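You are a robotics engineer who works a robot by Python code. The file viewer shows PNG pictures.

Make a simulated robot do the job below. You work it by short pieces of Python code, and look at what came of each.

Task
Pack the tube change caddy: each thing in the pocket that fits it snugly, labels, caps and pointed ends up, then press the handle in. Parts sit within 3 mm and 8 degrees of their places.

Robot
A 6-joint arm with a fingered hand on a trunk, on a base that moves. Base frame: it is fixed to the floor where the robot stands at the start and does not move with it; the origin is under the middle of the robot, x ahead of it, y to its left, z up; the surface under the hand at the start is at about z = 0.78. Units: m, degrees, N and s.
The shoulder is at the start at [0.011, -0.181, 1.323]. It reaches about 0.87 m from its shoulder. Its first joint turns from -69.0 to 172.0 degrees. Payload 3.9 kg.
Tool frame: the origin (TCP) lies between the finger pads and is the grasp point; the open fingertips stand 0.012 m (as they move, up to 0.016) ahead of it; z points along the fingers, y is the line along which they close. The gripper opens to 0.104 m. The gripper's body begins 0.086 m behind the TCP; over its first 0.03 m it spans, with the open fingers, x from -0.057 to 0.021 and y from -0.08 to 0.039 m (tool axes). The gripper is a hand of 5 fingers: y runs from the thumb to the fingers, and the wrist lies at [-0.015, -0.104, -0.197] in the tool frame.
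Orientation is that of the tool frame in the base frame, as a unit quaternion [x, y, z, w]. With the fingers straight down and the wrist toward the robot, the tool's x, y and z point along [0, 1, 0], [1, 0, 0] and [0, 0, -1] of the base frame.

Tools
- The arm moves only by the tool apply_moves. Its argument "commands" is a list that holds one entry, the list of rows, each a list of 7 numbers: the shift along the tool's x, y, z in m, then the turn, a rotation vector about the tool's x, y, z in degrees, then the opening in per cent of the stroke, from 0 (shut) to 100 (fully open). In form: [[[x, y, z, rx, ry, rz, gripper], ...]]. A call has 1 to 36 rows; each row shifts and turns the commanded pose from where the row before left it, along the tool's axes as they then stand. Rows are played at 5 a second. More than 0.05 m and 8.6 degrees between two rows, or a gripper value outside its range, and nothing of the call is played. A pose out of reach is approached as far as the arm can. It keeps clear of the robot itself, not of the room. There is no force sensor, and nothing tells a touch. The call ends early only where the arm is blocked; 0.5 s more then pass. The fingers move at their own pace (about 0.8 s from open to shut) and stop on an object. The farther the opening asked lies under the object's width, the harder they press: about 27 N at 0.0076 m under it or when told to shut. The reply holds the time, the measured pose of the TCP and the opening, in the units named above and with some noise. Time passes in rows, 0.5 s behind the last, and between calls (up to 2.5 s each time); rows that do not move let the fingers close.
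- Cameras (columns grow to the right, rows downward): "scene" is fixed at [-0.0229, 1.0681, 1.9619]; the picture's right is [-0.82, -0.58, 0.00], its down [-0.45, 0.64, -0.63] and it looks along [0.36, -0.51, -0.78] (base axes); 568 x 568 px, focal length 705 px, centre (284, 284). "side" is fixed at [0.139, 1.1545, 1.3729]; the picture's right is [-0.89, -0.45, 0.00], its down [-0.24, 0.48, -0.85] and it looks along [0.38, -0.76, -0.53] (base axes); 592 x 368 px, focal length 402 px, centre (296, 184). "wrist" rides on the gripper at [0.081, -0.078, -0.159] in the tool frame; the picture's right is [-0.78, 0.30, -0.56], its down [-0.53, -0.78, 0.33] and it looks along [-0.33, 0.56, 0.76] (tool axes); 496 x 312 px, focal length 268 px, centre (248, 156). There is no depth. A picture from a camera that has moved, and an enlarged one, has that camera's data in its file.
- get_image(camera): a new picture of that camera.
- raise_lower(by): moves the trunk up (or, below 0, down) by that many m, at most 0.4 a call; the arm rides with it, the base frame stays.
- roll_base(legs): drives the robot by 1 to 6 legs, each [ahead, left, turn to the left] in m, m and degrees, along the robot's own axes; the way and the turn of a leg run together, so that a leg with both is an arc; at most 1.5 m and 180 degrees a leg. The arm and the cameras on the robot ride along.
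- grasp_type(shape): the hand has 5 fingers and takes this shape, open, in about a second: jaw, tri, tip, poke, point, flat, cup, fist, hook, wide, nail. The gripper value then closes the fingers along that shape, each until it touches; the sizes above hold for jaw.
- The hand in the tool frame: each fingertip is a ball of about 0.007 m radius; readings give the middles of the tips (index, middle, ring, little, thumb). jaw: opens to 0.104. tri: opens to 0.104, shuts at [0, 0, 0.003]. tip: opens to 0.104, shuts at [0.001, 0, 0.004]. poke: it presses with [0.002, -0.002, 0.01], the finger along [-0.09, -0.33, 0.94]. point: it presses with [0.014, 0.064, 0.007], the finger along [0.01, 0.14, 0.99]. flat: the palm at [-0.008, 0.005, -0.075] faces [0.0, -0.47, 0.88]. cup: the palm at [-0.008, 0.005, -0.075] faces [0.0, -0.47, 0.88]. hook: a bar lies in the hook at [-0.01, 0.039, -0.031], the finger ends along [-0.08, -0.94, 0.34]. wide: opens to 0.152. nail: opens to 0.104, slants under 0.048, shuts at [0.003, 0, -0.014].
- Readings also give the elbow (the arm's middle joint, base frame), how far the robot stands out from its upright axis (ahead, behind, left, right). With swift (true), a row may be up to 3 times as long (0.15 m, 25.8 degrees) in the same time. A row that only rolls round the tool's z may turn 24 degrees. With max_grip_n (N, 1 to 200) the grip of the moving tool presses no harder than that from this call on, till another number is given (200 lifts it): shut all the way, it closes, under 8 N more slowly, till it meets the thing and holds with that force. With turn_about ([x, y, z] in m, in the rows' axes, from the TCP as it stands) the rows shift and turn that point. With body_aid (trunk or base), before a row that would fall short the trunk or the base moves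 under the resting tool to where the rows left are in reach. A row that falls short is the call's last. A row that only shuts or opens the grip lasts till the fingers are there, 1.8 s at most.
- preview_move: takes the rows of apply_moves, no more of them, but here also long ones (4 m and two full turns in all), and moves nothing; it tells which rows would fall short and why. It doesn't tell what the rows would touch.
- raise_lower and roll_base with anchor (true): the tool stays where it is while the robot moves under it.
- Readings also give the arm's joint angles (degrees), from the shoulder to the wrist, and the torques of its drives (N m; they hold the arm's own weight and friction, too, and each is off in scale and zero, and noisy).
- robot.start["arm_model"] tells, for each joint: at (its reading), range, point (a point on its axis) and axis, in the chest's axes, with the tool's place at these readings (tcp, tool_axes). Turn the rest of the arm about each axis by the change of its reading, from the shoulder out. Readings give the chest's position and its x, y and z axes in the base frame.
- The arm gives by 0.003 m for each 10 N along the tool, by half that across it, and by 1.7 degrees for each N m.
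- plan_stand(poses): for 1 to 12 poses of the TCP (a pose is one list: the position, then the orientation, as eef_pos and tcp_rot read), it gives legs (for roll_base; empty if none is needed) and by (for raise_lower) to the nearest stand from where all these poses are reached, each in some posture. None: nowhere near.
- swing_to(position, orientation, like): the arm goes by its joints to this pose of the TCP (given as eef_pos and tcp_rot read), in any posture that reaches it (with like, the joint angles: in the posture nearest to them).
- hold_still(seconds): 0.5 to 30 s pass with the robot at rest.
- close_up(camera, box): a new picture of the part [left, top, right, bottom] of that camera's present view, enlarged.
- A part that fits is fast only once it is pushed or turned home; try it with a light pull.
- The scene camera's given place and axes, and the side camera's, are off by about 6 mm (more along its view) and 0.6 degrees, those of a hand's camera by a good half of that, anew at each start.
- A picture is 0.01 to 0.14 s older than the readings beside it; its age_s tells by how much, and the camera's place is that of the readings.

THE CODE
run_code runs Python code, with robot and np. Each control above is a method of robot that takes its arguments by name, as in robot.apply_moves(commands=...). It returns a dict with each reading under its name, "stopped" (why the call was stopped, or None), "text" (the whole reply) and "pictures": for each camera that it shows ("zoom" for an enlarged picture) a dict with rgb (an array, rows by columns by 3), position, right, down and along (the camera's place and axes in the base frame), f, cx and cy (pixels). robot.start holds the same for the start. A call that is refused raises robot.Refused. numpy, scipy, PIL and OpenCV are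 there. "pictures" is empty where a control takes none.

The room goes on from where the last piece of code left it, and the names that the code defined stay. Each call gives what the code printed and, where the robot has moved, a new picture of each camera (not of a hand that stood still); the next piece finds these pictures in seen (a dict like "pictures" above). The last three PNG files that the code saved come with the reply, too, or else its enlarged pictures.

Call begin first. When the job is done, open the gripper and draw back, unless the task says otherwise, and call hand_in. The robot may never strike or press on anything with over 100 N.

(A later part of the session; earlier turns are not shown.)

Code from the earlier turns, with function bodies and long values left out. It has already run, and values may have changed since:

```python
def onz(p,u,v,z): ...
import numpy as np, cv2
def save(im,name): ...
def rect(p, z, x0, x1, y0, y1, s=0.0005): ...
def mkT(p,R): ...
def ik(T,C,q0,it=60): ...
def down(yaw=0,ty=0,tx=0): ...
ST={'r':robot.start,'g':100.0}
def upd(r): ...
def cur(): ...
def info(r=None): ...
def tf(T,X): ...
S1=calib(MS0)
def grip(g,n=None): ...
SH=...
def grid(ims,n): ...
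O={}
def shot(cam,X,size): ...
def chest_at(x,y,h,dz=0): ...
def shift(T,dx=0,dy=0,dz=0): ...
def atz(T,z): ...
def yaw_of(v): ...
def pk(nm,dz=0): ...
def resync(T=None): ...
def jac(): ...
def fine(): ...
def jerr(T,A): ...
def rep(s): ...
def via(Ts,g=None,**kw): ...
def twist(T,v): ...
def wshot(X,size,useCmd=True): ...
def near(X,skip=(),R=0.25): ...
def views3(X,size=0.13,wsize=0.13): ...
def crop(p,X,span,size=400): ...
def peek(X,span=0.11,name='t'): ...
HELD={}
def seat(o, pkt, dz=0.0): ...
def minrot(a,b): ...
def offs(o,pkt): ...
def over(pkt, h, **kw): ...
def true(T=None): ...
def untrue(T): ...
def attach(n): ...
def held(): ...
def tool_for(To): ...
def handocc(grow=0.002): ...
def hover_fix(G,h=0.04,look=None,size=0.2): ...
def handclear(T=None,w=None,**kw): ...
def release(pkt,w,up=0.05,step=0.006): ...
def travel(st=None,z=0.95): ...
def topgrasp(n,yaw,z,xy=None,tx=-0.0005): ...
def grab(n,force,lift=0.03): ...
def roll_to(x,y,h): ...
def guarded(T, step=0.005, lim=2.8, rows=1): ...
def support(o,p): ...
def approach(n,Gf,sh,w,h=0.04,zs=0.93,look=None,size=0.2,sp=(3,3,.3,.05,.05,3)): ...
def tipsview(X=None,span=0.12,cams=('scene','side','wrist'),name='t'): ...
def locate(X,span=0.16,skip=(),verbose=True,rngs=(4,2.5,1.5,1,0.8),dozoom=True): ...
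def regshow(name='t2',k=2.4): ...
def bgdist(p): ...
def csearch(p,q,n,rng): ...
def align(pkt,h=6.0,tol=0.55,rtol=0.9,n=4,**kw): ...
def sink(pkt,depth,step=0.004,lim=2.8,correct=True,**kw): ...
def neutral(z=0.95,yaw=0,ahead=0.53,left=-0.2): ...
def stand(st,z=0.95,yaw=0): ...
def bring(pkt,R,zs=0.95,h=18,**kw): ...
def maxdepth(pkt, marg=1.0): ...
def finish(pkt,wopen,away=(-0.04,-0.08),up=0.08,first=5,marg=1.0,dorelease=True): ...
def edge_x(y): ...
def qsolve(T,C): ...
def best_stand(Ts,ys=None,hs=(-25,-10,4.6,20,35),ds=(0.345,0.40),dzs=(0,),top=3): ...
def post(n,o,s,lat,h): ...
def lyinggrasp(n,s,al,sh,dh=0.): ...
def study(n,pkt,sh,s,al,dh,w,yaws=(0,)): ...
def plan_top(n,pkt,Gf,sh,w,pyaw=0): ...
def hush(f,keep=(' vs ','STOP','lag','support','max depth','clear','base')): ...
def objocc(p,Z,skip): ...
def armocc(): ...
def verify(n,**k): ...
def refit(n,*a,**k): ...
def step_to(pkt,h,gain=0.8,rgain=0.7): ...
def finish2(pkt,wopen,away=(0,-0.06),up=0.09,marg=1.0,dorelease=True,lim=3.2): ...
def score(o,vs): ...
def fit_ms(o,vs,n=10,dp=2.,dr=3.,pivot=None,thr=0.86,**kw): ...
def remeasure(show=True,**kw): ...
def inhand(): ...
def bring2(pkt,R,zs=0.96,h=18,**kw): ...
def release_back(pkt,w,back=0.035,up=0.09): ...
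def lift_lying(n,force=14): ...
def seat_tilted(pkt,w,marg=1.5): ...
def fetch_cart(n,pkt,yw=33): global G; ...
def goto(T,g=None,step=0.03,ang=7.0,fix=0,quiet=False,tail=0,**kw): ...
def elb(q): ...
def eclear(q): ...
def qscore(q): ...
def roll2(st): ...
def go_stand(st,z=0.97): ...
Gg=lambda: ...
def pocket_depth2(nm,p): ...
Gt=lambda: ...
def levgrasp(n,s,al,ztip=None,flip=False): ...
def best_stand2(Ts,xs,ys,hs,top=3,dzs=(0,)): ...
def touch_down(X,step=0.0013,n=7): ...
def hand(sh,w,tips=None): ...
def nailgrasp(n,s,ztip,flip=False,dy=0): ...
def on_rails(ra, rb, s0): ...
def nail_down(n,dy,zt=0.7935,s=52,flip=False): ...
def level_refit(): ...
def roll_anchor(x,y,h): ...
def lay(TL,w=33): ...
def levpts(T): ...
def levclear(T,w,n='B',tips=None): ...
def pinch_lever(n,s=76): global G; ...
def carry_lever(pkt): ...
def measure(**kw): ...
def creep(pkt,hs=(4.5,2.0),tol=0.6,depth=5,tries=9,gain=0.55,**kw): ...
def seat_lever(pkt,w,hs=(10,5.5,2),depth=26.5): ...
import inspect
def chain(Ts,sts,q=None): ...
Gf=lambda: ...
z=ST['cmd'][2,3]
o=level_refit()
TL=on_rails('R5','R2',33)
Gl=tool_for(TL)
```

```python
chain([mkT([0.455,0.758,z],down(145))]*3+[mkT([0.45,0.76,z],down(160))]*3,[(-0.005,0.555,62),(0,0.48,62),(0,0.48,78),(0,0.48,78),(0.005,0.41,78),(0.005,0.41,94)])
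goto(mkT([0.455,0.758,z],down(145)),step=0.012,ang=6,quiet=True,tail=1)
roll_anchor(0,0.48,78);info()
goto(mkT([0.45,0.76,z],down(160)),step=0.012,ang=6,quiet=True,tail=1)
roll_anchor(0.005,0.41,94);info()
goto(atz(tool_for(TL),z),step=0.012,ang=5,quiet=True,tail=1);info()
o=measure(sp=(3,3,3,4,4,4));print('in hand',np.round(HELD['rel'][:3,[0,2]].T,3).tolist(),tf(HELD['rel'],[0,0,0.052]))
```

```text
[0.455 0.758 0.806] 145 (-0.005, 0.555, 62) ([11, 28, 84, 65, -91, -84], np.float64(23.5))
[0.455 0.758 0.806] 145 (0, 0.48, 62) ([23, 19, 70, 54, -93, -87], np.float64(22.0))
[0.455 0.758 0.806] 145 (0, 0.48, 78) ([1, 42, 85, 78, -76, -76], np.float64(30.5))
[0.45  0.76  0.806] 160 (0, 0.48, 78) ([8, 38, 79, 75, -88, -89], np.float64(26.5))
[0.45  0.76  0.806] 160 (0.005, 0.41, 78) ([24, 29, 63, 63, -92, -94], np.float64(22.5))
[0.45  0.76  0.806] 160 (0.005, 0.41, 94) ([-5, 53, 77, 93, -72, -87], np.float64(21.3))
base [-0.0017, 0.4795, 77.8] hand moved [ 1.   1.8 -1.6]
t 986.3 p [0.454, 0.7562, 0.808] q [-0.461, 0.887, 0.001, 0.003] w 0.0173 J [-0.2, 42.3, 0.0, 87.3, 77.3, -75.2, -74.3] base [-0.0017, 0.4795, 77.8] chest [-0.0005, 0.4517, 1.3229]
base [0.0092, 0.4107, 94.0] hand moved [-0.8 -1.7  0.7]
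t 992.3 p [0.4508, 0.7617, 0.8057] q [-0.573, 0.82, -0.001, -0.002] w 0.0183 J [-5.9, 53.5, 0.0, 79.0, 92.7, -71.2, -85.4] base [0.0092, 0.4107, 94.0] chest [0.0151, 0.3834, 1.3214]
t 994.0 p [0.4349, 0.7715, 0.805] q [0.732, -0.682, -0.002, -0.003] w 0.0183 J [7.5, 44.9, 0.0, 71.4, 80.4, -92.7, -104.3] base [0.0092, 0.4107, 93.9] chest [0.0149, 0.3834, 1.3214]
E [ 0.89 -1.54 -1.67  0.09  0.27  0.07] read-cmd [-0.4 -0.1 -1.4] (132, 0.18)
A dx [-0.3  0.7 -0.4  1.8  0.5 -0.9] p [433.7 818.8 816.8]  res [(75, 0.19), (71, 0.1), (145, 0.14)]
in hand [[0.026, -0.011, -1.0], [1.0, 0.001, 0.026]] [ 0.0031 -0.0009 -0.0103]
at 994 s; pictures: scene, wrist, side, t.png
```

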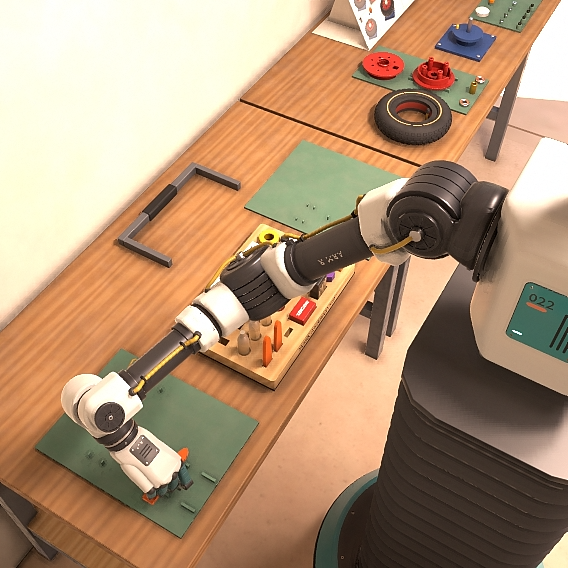

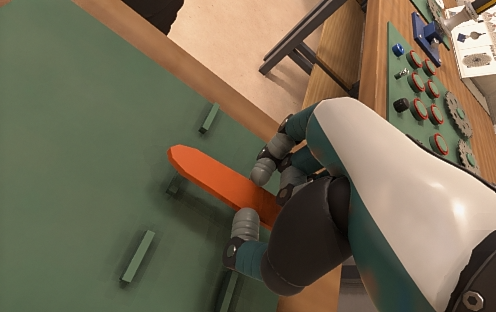

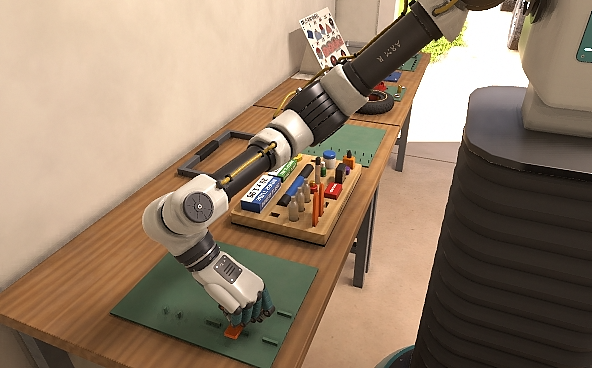

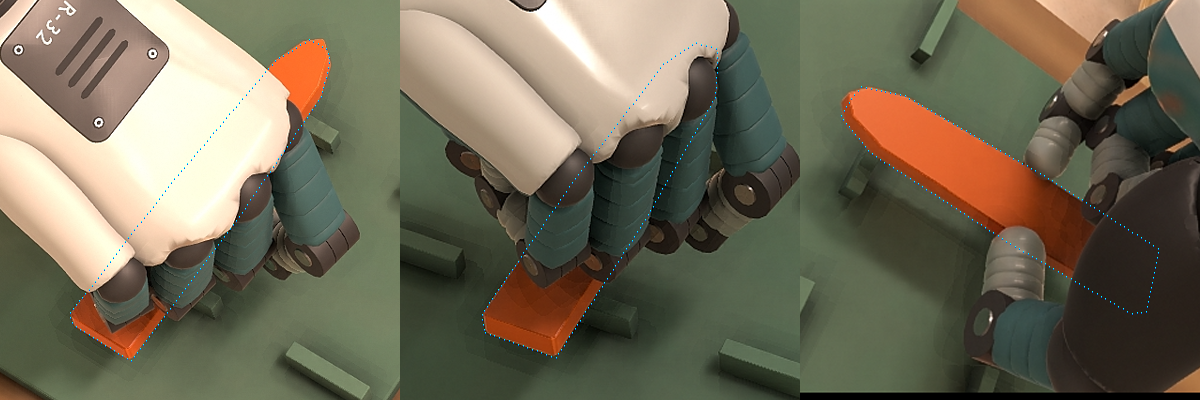

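```python
lay(TL);info()
```

```text
E [ 1.01 -1.28 -1.52 -0.17  0.3   0.36] read-cmd [ 0.1 -0.2 -1.7] (180, 0.32)
A dx [-0.1  0.3 -0.3 -0.   0.1 -0.3] p [432.2 820.3 809.2]  res [(78, 0.23), (68, 0.06), (141, 0.08)]
lay error [ -0.1  -0.7 -11.6] [ 0.3 -0.1 -0. ]
E [ 1.22 -1.53 -2.09 -0.08 -0.07  0.18] read-cmd [ 0.   0.3 -0.7] (174, 0.32)
A dx [ 0.  -0.2  0.  -0.   0.   0.1] p [432.2 819.1 801.1]  res [(79, 0.25), (68, 0.06), (144, 0.06)]
lay error [-0.2  0.5 -3.5]
w 0.0336 [[2.5, 24.7, -14.5], [-8.4, -3.6, -47.9], [-25.2, -7.3, -55.3], [-35.5, -8.7, -63.1], [2.1, -23.5, -14.6]]
E [ 0.85 -3.07 -1.01 -0.01  0.2   0.15] read-cmd [-0.6 -2.3  0. ] (206, 0.3)
A dx [-1.1 -0.3 -0.  -0.   0.5 -0.9] p [431.9 819.4 797.6]  res [(105, 0.05), (157, 0.08), (203, 0.05)]
support [(109, 0.95), (160, 0.97), (211, 0.98)]
lay result [0.4319 0.8194 0.7976] [ 0.0693 -0.9976 -0.0007]
t 999.1 p [0.4336, 0.7697, 0.8298] q [0.737, -0.676, 0.012, 0.005] w 0.0333 J [7.0, 47.0, 0.0, 75.6, 82.0, -95.3, -100.3] base [0.0092, 0.4107, 93.9] chest [0.015, 0.3833, 1.3212]
at 999 s; pictures: scene, wrist, side, t.png, pre.png
```

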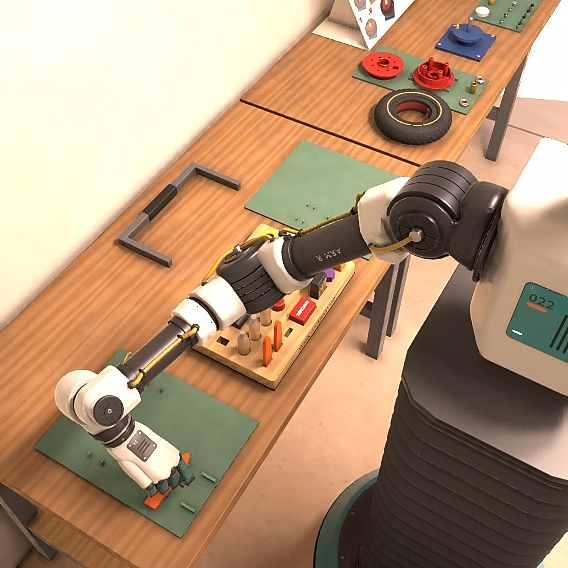

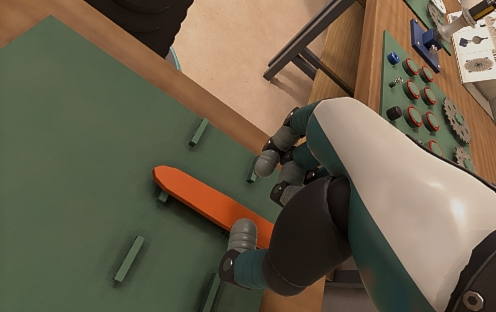

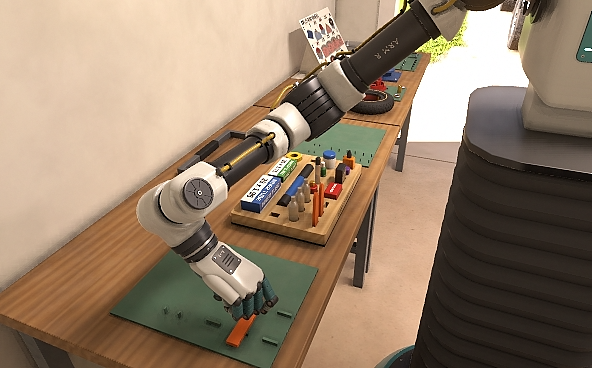

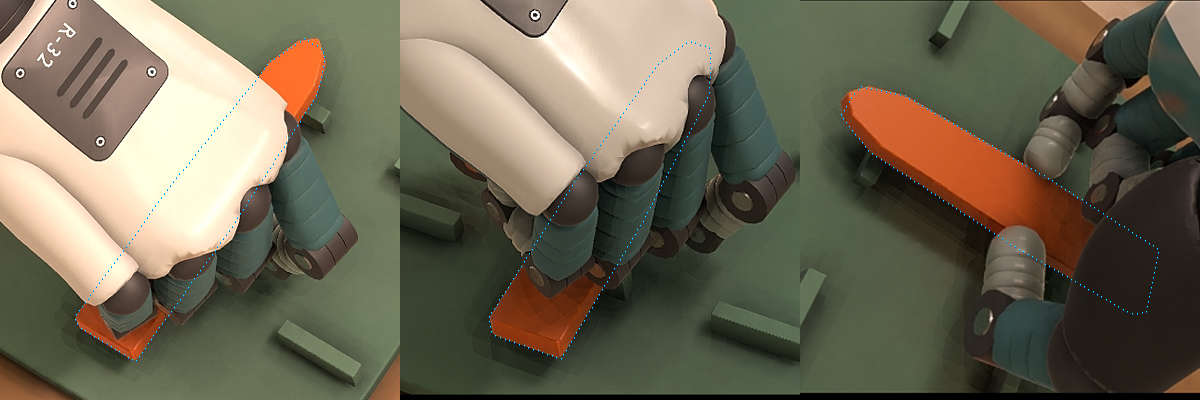

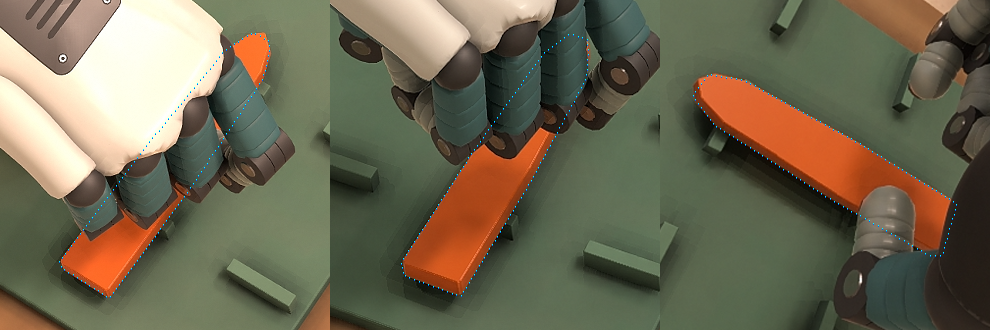

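```python
Gf=lambda:levgrasp('A',76,20,0.7976)
st=best_stand2([Gf(),atz(Gf(),0.92)],(0.345,0.42,0.5,0.56),(0.45,0.52,0.58),(35,50,62),top=3)
goto(shift(ST['cmd'],dz=0.03),quiet=True)
goto(mkT([0.46,0.76,0.87],down(150)),quiet=True,tail=1)
roll_anchor(0,0.48,72)
goto(mkT([0.48,0.76,0.88],down(70)),quiet=True,tail=1);info()
roll_anchor(*st);info()
```

```text
(39.9, (-0.15, 0.52, 62), 0, [[1, 19, 83, -7, -51, 73], [1, 28, 104, 2, -71, 73]])
(36.9, (-0.21, 0.52, 62), 0, [[9, 24, 71, 0, -46, 69], [7, 33, 93, 8, -66, 70]])
(36.2, (-0.215, 0.58, 50), 0, [[15, 17, 69, 2, -45, 53], [14, 22, 91, 7, -66, 54]])
base [0.0049, 0.4556, 94.0] hand moved [-1.3  1.2  2.2]
Traceback (most recent call last):
  File "code118", line 6, in <module>
    goto(mkT([0.48,0.76,0.88],down(70)),quiet=True,tail=1);info()
    ~~~~^^^^^^^^^^^^^^^^^^^^^^^^^^^^^^^^^^^^^^^^^^^^^^^^^^
RuntimeError: preview: would fall short: row 1, 2, 3, 4, 5, 6, 7, 8, 9, 10, 11, 12 (row 1: joint 4 at its end (1 is at the shoulder); short by 0.003 m and 3.0 degrees; no clear posture reaches the last pose from here; it does with the base -0.071 m ahead and 0.071 to the left; it does with the tool turned by [-28.0, 10.0, 0.0] degrees about the base axes; with body_aid the robot looks for a place from which the rows are in reach)
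fingertips at the last pose, as now bent (base frame): [[0.486, 0.783, 0.895], [0.487, 0.
at 1003 s; pictures: scene, wrist, side
```

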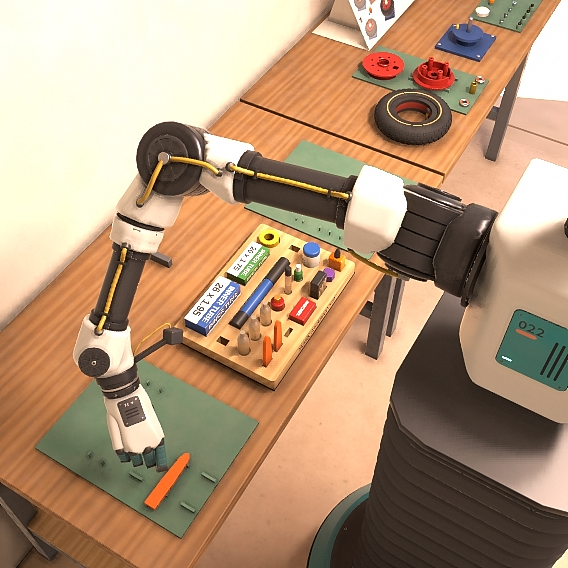

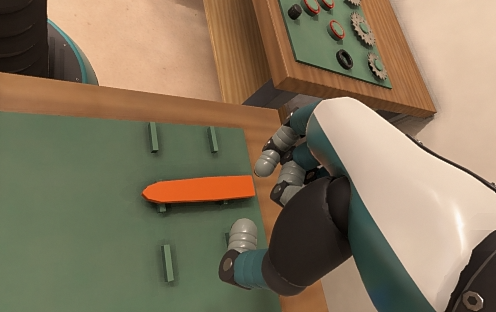

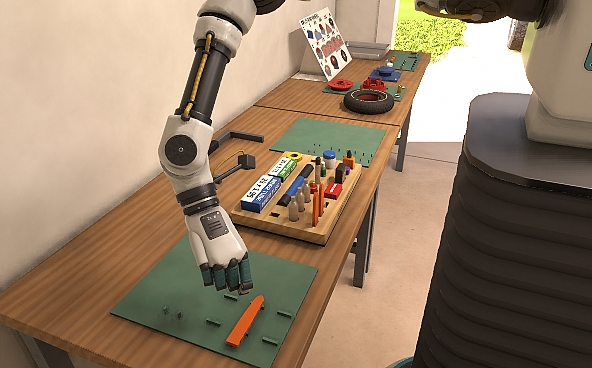

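```python
info();print(ST['r']['text'][:900])
q=np.array(ST['r']['joint angles'],float)
for st_ in [(0.005,0.4556,h) for h in (94,90,85,80,75,70)]:
    C=chest_at(*st_);res=ik(cur(),C,q);print(st_,res)
    q=np.array(res[0]) if isinstance(res,tuple) else q
```

```text
t 1003.1 p [0.4613, 0.7588, 0.8678] q [-0.5, 0.866, -0.001, 0.0] w 0.0333 J [-47.6, 96.6, 0.0, 90.1, 156.3, -35.0, -104.4] base [0.0049, 0.4556, 94.0] chest [0.0101, 0.4269, 1.3219]
time_s: 1003.1
eef_pos: [0.4613, 0.7588, 0.8678]
tcp_rot: [-0.5, 0.866, -0.001, 0.0]
gripper_width: 0.0333
shape: nail
fingertips: [[0.0025, 0.0247, -0.0145], [-0.0092, -0.0037, -0.0467], [-0.0252, -0.0073, -0.0553], [-0.0369, -0.0076, -0.0621], [0.0021, -0.0235, -0.0146]]
joint angles: [-47.6, 96.6, 0.0, 90.1, 156.3, -35.0, -104.4]
joint torques: [4.4, 13.39, 0.2, -1.45, 0.0, -0.18, 0.11]
elbow: [0.5073, 0.548, 1.327]
trunk travel left (down, up): [-0.425, 0.032]
robot x, y, heading: [0.0049, 0.4556, 94.0]
stands out: [0.335, 0.303, 0.284, 0.633]
chest position: [0.0101, 0.4269, 1.3219]
chest axes: [[-0.0685, 0.9976, -0.0029], [-0.9976, -0.0685, 0.0045], [0.0042, 0.0032, 1.0]]
cut short: leg 1
(0.005, 0.4556, 94) (array([ -45.173 ,   93.7963,    0.    ,   90.6541,  150.2437,  -35.8705, -100.3782]), np.float64(1.94204714971168e-05))
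(0.005, 0.4556, 90) (array([-24.9246,  74.9725,   0.    ,  94.6195, 112.6052, -50.4946, -76.8293]), np.float64(1.8063316561825358e-06))
(0.005, 0.4556, 85) (array([ -8.8156,  60.0248,   0.    ,  93.2641,  94.6016, -67.7136, -71.5162]), np.float64(1.0886360035118577e-05))
(0.005, 0.4556, 80) (array([  2.8694,  48.4778,   0.    ,  90.4446,  83.2628, -80.4914, -71.7898]), np.float64(2.5827809248853696e-06))
(0.005, 0.4556, 75) (array([ 11.9897,  38.6089,   0.    ,  86.7662,  73.9926, -89.8658, -74.1562]), np.float64(1.108651801778845e-06))
(0.005, 0.4556, 70) (array([ 19.434 ,  29.8555,   0.    ,  82.3133,  65.6464, -96.5017, -77.6538]), np.float64(8.188268421966195e-07))
at 1003 s; pictures: none, as the robot has not moved
```

```python
r=upd(robot.roll_base(legs=[[0,0,-5]],anchor=True));info();print(r.get('cut short'))
if r['joint angles'][1]<90:
    r=upd(robot.roll_base(legs=[[0,0,-14]],anchor=True));info();print(r.get('cut short'));ST['cmd']=cur()
    goto(mkT([0.50,0.77,0.88],down(70)),quiet=True,tail=1);info()
```

```text
t 1004.9 p [0.4603, 0.7581, 0.8688] q [-0.5, 0.866, -0.001, -0.004] w 0.0333 J [-22.2, 72.8, 0.0, 95.3, 109.1, -53.3, -74.6] base [0.0029, 0.4605, 89.1] chest [0.0066, 0.427, 1.3223]
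None
t 1007.5 p [0.4596, 0.7587, 0.8677] q [-0.501, 0.866, 0.0, -0.003] w 0.0333 J [11.8, 38.8, 0.0, 87.4, 74.5, -90.0, -73.5] base [0.0007, 0.4552, 75.0] chest [-0.0015, 0.428, 1.3212]
None
t 1010.2 p [0.4992, 0.769, 0.8815] q [0.175, 0.985, 0.0, -0.002] w 0.0333 J [-5.5, 36.1, 0.0, 106.3, 26.2, -61.8, 16.8] base [0.0007, 0.4552, 75.1] chest [-0.0024, 0.4282, 1.3223]
at 1010 s; pictures: scene, wrist, side
```

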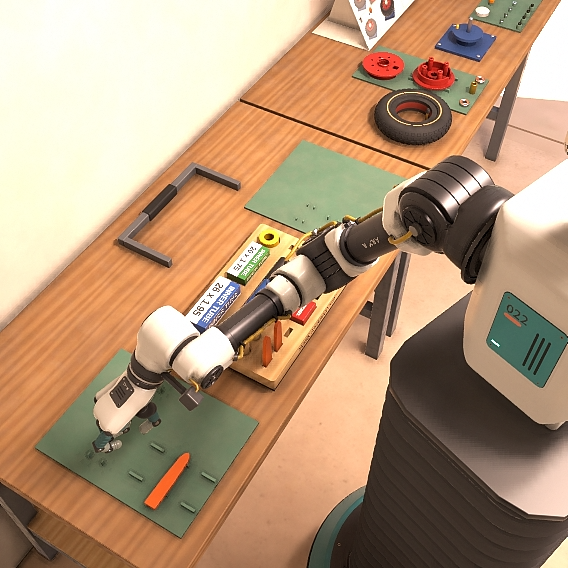

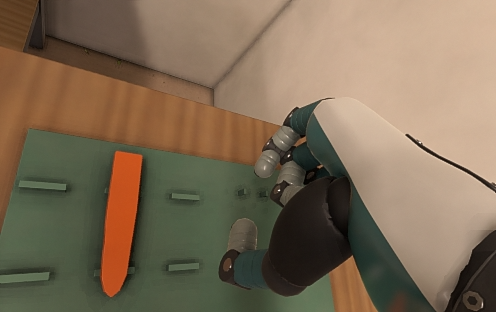

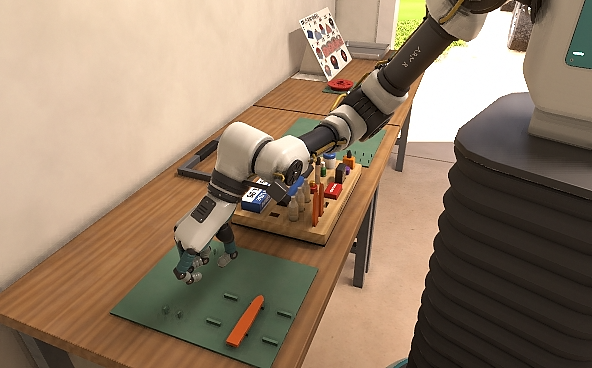

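```python
go_stand((-0.15,0.51,62),0.95);info()
goto(shift(ST['cmd'],dz=-0.04),quiet=True)
pinch_lever('A',76);info()
```

```text
base [-0.1483, 0.5129, 61.8]
t 1015.7 p [0.3301, 0.8561, 0.9514] q [0.244, 0.97, 0.0, 0.0] w 0.0333 J [19.4, 5.7, 0.0, 101.5, 5.4, -83.7, 1.2] base [-0.1483, 0.5129, 61.8] chest [-0.1604, 0.4858, 1.3216]
(40.6, (-0.15, 0.52, 62), 0, [[2, 19, 82, -7, -50, 73], [2, 27, 103, 2, -71, 72]])
E [-1.9  -1.79  2.5   0.11  0.26  0.53] read-cmd [-1.6 -2.9  0.4] (339, 0.19)
A dx [-0.1 -0.1 -0.1  0.   0.1  0. ] p [431.8 819.4 797.5]  res [(266, 0.09), (258, 0.08), (242, 0.11)]
support [(266, 1.0), (256, 1.0), (240, 1.0)]
clear [(4.4, 'matL', 'index'), (5.8, 'R2', 'thumb'), (6.4, 'R3', 'thumb'), (6.7, 'R1', 'index')]
lag z [0.6, 0.4, 0.7, 0.3]
E [-0.89 -0.74  1.58  0.11 -0.04  0.16] read-cmd [-2.6 -2.1  0.4] (364, 0.11)
E [-1.01 -1.26  1.8   0.02  0.05  0.04] read-cmd [-1.4 -1.5  0.1] (377, 0.13)
lag tips [0.7977 0.7991]
w 0.0163 [[0.9, 14.8, 4.1], [-9.5, -4.4, -53.7], [-25.7, -7.1, -61.4], [-35.8, -7.1, -67.1], [0.0, -15.0, 2.2]]
E [ 0.53 -0.88 -0.98 -0.03 -0.01  0.06] read-cmd [-1.4 -0.9 -0.6] (174, 0.18)
A dx [-0.8 -0.2  2.6 -2.3  4.   0.3] p [432.2 819.4 815. ]  res [(220, 0.02), (225, 0.12), (216, 0.15)]
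support ms 1.0 [(218, 1.0), (224, 1.0), (213, 1.0)]
in hand: s 76.3 off [ 1.1 -0.6 -2.6] axis [-0.927  0.007 -0.374] w 0.016
in hand [ 0.374  0.086 -0.924]
t 1030.5 p [0.4367, 0.7422, 0.8188] q [0.673, 0.719, 0.116, -0.126] w 0.016 J [2.8, 18.9, 0.0, 85.9, -6.8, -55.1, 71.8] base [-0.1483, 0.5129, 61.8] chest [-0.1609, 0.484, 1.3227]
at 1031 s; pictures: scene, wrist, side, pre.png, t.png
```

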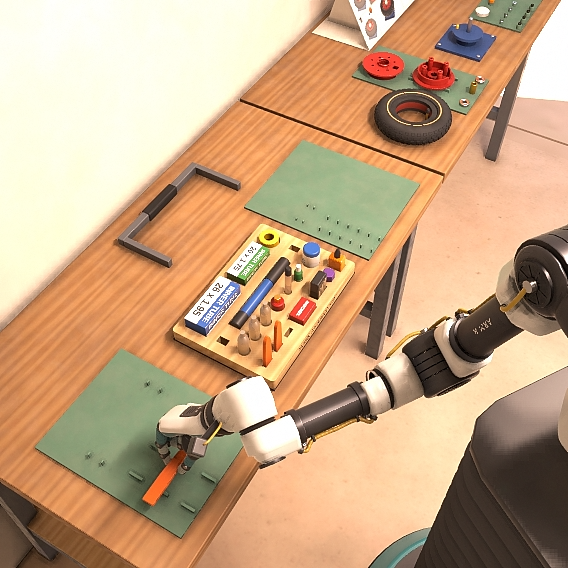

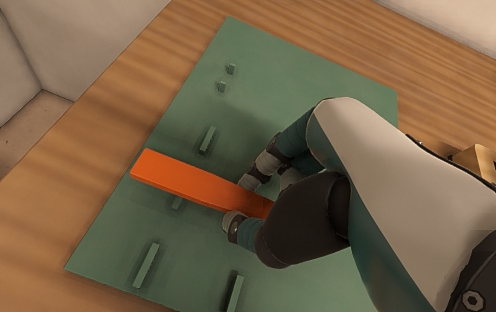

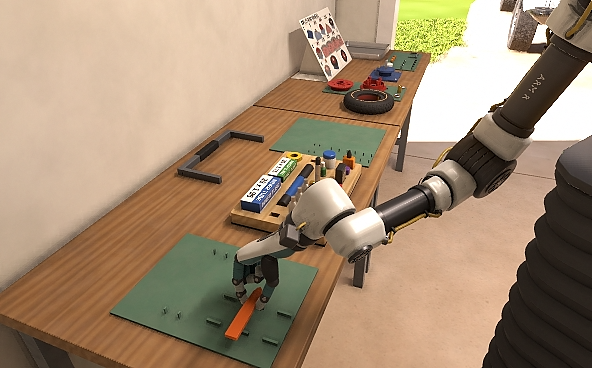

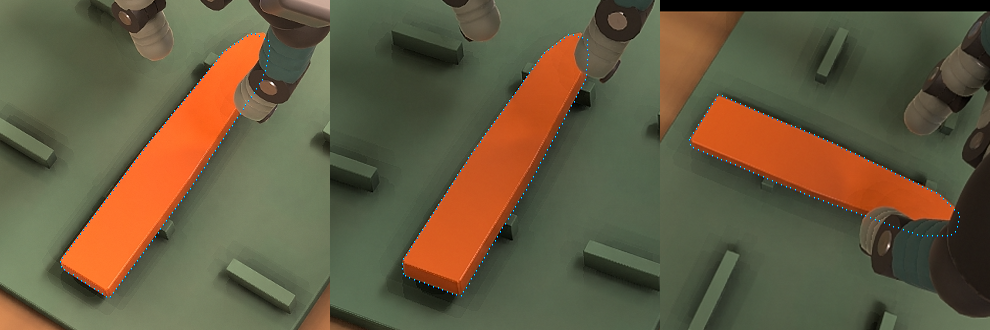

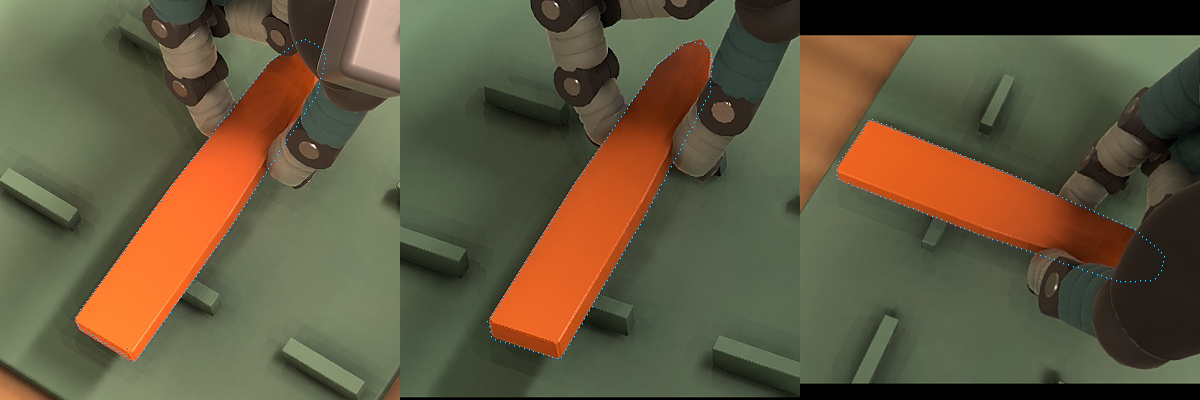

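```python
carry_lever('lev3');info()
```

```text
(35.9, (-0.001, -0.08, 100), 0, [[-7, 21, 79, -62, -45, 22], [-8, 28, 105, -40, -62, -1]])
base [0.0001, -0.0887, 99.1]
clear [(10.4, 'C', 'index')]
E [ 0.65 -1.85 -0.55 -0.19  0.21 -0.1 ] read-cmd [-0.3 -2.3 -0.2] (776, 0.27)
A dx [ 0.3 -0.3  0.3 -0.9  0.6  5. ] p [437.4 398.9 863.3]  res [(87, 0.09), (186, 0.06), (206, 0.14)]
support ms 0.92 [(109, 0.8), (206, 0.92), (213, 0.98)]
in hand: s 76.0 off [ 0.9 -0.8 -2.2] axis [-0.932  0.021 -0.363] w 0.0155
A vs lev3: xy [-0.2 -3.4] above seat 75.5 (rim 47.7) rot [-1.   0.9  4.9]
E [-0.86 -1.51 -0.16  0.05 -0.01  0.14] read-cmd [-0.2 -0.4  0. ] (690, 0.37)
A dx [ 1.   0.7 -0.4 -0.1  0.   0.3] p [437.  403.6 833.6]  res [(95, 0.13), (142, 0.07), (194, 0.17)]
support ms 0.92 [(107, 0.92), (154, 0.92), (215, 0.92)]
in hand: s 76.4 off [ 0.5 -0.2 -1.2] axis [-0.932  0.022 -0.362] w 0.0155
A vs lev3: xy [-0.2  1.3] above seat 45.8 (rim 18.0) rot [ 0.2 -0.2  0.6]
clear neighbour [(np.float64(35.6), 'index'), (np.float64(0.4), 'index')] (np.float64(38.6), 'index')
t 1048.8 p [0.4354, 0.4045, 0.9115] q [-0.026, 0.823, 0.034, 0.566] w 0.0155 J [-3.6, 18.6, 0.0, 85.3, -58.0, -52.9, 12.8] base [0.0001, -0.0887, 99.1] chest [0.0073, -0.1145, 1.3221]
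at 1049 s; pictures: scene, wrist, side, t.png
```

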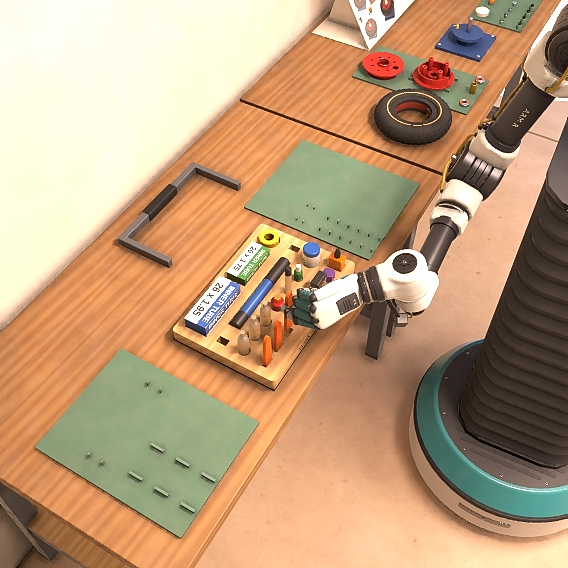

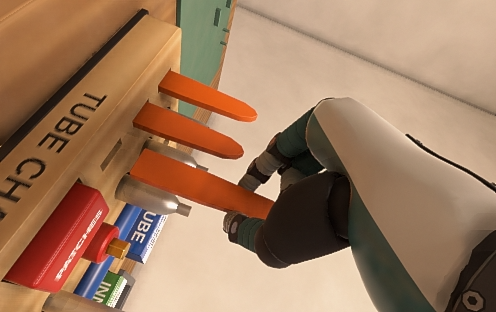

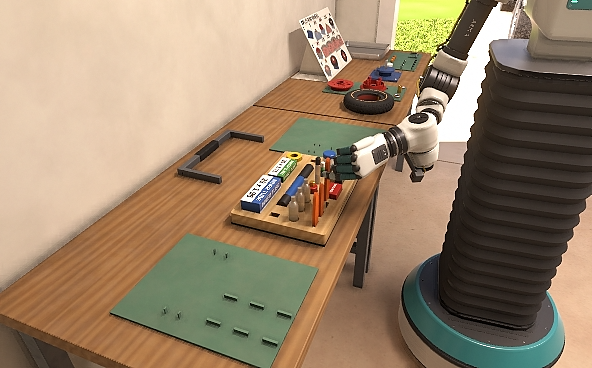

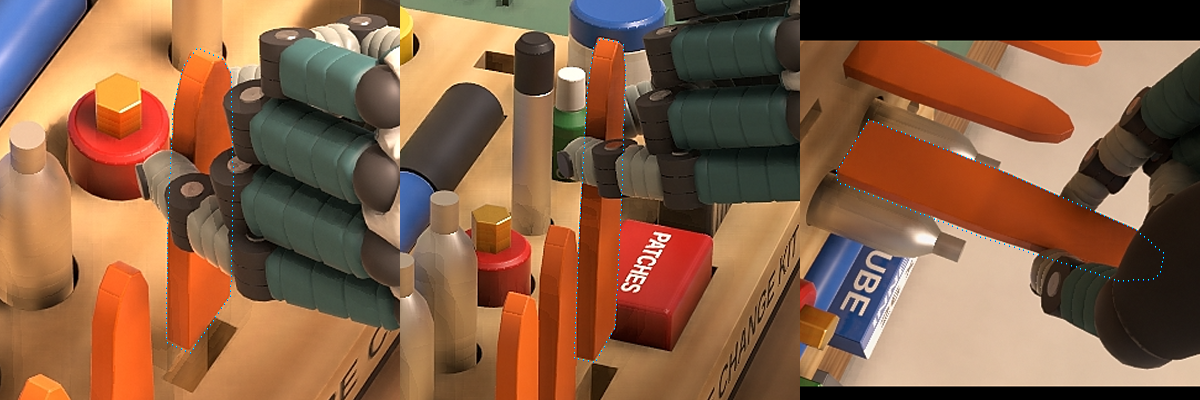

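```python
hush(seat_lever)('lev3',22.5);info()
```

```text
A vs lev3: xy [-0.1  0.8] above seat 38.4 (rim 10.6) rot [ 0.1 -0.1  0.3]
A vs lev3: xy [0.2 0. ] above seat 33.0 (rim 5.2) rot [ 0.2 -0.1 -0. ]
A vs lev3: xy [-0.  0.] above seat 29.1 (rim 1.3) rot [ 0.2 -0.2 -0.3]
A vs lev3: xy [ 0.5 -0.3] above seat 26.1 (rim -1.7) rot [ 0.3 -0.   0. ]
A vs lev3: xy [-0.5  0. ] above seat 21.4 (rim -6.4) rot [ 0.3 -0.   0.1]
lag z [0.3, -1.0, -1.1, -0.2, -0.7]
A vs lev3: xy [0.2 0. ] above seat 0.9 (rim -26.9) rot [0.  0.7 0.3]
clear [(1.4, 'C', 'index')]
A vs lev3: xy [0.4 0.9] above seat 0.4 (rim -27.4) rot [0.1 0.2 1.7]
t 1060.0 p [0.3986, 0.4005, 0.9531] q [-0.024, 0.825, 0.029, 0.563] w 0.0232 J [-2.7, 13.7, 0.0, 94.8, -56.3, -58.8, 2.0] base [0.0001, -0.0887, 99.1] chest [0.0071, -0.1147, 1.3221]
at 1060 s; pictures: scene, wrist, side, t.png, done.png
```

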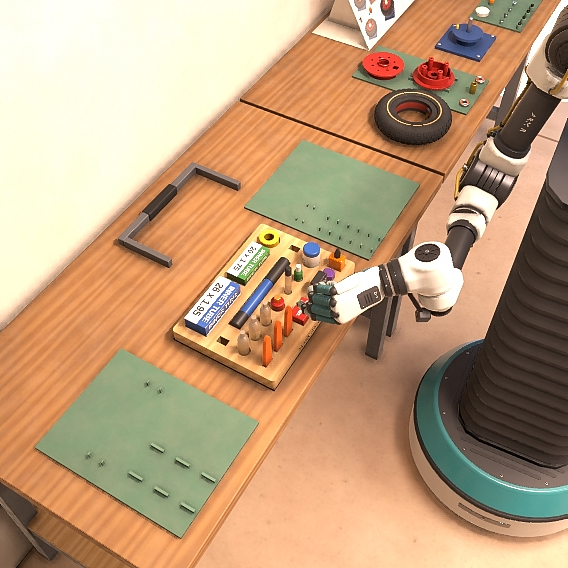

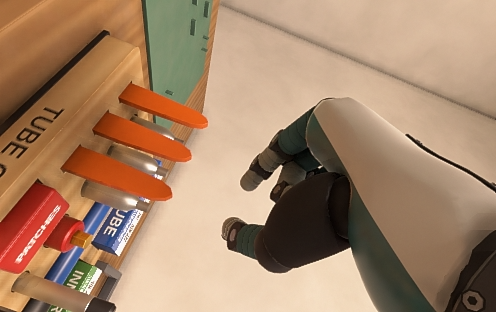

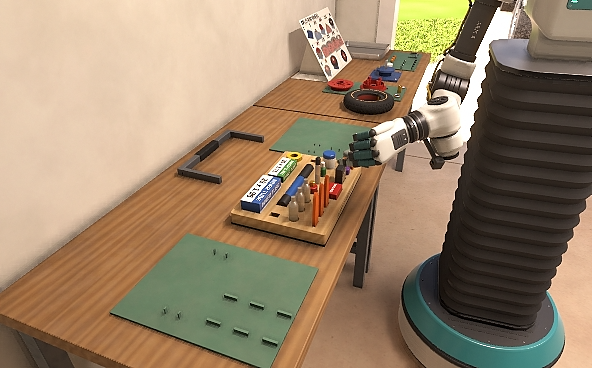

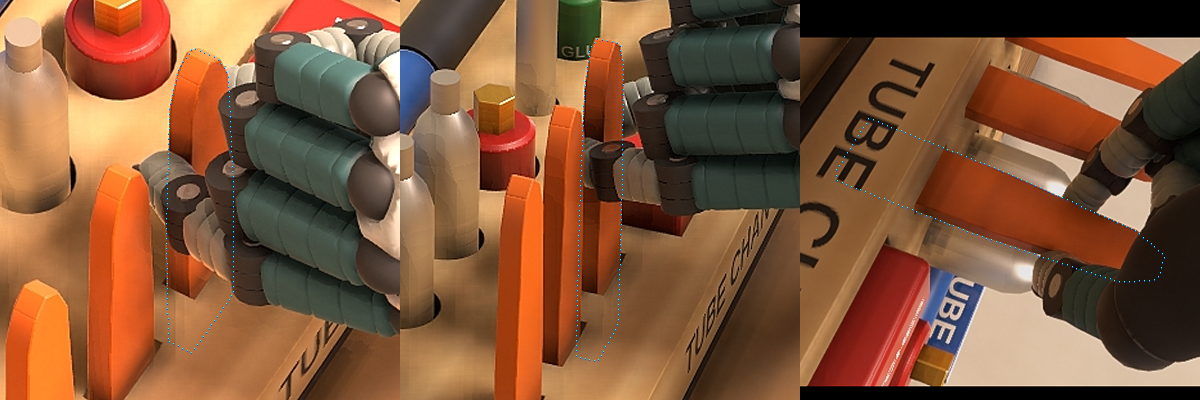

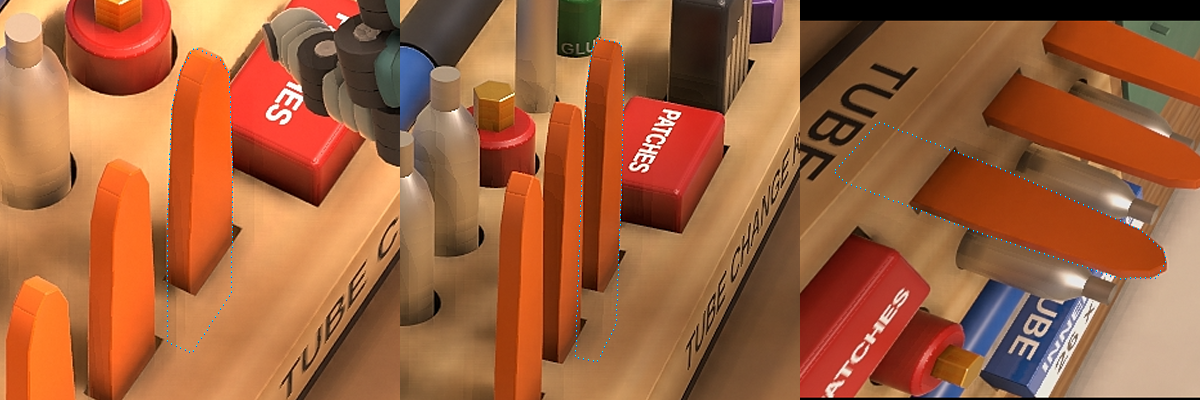

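```python
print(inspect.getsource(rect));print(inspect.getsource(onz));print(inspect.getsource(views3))
print(type(S1),S1.keys() if hasattr(S1,'keys') else None)
print({k:(v['kind'],np.round(v['T'][:3,3],3).tolist(),np.round(v['d'],1).tolist()) for k,v in O.items()})
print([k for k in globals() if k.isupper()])
for P in SH['handle'](O['handle']['d']): print(np.round(np.array(P).min(0)*1000,1),np.round(np.array(P).max(0)*1000,1))
```

```text
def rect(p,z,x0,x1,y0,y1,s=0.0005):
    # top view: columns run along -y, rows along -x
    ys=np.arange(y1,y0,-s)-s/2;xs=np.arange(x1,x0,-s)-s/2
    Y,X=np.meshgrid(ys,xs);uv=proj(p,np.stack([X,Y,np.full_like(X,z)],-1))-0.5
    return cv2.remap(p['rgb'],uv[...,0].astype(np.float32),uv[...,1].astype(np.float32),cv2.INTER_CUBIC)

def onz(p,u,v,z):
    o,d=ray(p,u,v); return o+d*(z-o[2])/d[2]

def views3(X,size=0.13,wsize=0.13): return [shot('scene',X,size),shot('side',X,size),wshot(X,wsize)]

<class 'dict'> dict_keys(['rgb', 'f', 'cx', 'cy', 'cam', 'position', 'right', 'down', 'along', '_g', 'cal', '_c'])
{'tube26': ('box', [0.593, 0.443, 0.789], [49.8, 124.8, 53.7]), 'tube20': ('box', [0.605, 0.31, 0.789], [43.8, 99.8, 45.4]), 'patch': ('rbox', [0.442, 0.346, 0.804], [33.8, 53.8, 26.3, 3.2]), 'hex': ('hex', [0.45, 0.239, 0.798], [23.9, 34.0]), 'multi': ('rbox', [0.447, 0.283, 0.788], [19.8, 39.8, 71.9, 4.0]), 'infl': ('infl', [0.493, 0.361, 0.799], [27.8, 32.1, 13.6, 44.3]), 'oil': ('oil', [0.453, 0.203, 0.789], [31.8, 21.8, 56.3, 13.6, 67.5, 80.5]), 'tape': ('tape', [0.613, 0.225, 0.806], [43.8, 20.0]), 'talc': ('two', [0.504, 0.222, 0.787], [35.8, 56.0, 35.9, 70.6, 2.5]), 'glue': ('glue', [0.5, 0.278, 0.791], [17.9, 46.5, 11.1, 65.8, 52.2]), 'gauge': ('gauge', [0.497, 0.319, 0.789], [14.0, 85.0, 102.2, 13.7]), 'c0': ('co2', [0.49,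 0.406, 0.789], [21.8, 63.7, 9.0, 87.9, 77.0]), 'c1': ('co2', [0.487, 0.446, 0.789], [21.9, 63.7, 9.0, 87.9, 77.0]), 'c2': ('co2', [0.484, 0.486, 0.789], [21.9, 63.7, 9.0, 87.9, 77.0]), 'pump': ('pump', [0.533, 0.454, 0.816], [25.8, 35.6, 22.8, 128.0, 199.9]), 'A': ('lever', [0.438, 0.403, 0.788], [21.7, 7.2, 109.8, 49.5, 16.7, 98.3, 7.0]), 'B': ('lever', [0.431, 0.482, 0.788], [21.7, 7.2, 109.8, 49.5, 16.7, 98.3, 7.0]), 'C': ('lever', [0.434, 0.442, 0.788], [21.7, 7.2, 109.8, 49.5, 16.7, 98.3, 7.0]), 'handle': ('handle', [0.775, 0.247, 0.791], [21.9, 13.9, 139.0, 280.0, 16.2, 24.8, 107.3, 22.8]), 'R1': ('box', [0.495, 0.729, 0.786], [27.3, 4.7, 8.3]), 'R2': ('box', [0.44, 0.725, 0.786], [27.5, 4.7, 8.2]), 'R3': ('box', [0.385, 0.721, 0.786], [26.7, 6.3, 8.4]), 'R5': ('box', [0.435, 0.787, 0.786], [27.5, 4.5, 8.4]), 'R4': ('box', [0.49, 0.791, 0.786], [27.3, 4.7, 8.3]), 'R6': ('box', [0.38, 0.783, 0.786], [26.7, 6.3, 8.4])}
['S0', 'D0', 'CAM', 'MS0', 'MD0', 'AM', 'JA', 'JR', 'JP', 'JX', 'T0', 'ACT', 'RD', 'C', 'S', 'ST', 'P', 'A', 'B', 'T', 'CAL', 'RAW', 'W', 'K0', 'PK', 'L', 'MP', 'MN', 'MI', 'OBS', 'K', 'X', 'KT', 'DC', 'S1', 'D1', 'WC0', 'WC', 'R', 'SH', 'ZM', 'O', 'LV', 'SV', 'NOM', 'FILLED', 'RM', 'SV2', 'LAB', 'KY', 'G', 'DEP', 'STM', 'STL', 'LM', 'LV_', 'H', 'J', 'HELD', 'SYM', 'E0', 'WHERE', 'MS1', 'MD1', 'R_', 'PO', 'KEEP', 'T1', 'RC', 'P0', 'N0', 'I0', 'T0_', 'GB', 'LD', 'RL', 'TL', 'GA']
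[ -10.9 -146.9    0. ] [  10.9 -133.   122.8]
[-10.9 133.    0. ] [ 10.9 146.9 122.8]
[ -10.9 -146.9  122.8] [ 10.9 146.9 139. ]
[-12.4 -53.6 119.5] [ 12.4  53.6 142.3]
at 1060 s; pictures: none, as the robot has not moved
```

```python
im=rect(S1,0.781,0.3,1.1,-0.3,1.0,s=0.001).copy()
for x in np.arange(0.3,1.11,0.1):
    r_=int((1.1-x)/0.001);cv2.line(im,(0,r_),(1300,r_),(0,0,255),1);cv2.putText(im,'%.1f'%x,(2,r_-2),0,0.5,(0,0,0),1)
for y in np.arange(-0.3,1.01,0.1):
    c_=int((1.0-y)/0.001);cv2.line(im,(c_,0),(c_,800),(0,0,255),1);cv2.putText(im,'%.1f'%y,(c_+2,14),0,0.5,(0,0,0),1)
save(im,'top')
Th=O['handle']['T'];ims=[]
for X,s in [(tf(Th,[0,0.14,0.01]),0.07),(tf(Th,[0,-0.14,0.01]),0.07),(tf(Th,[0,0,0.13]),0.16)]:
    ims+= [crop(shot(c,X,s),X,s) for c in ('scene','side')]
save(grid(ims,3),'h')
ims=[]
for X,s in [(pk('hL')[:3,3] if np.ndim(pk('hL'))==2 else pk('hL'),0.06),(pk('hR')[:3,3] if np.ndim(pk('hR'))==2 else pk('hR'),0.06)]:
    ims+= [crop(shot(c,X,s),X,s) for c in ('scene','side')]
save(grid(ims,2),'s')
```

```text
at 1060 s; pictures: top.png, h.png, s.png
```

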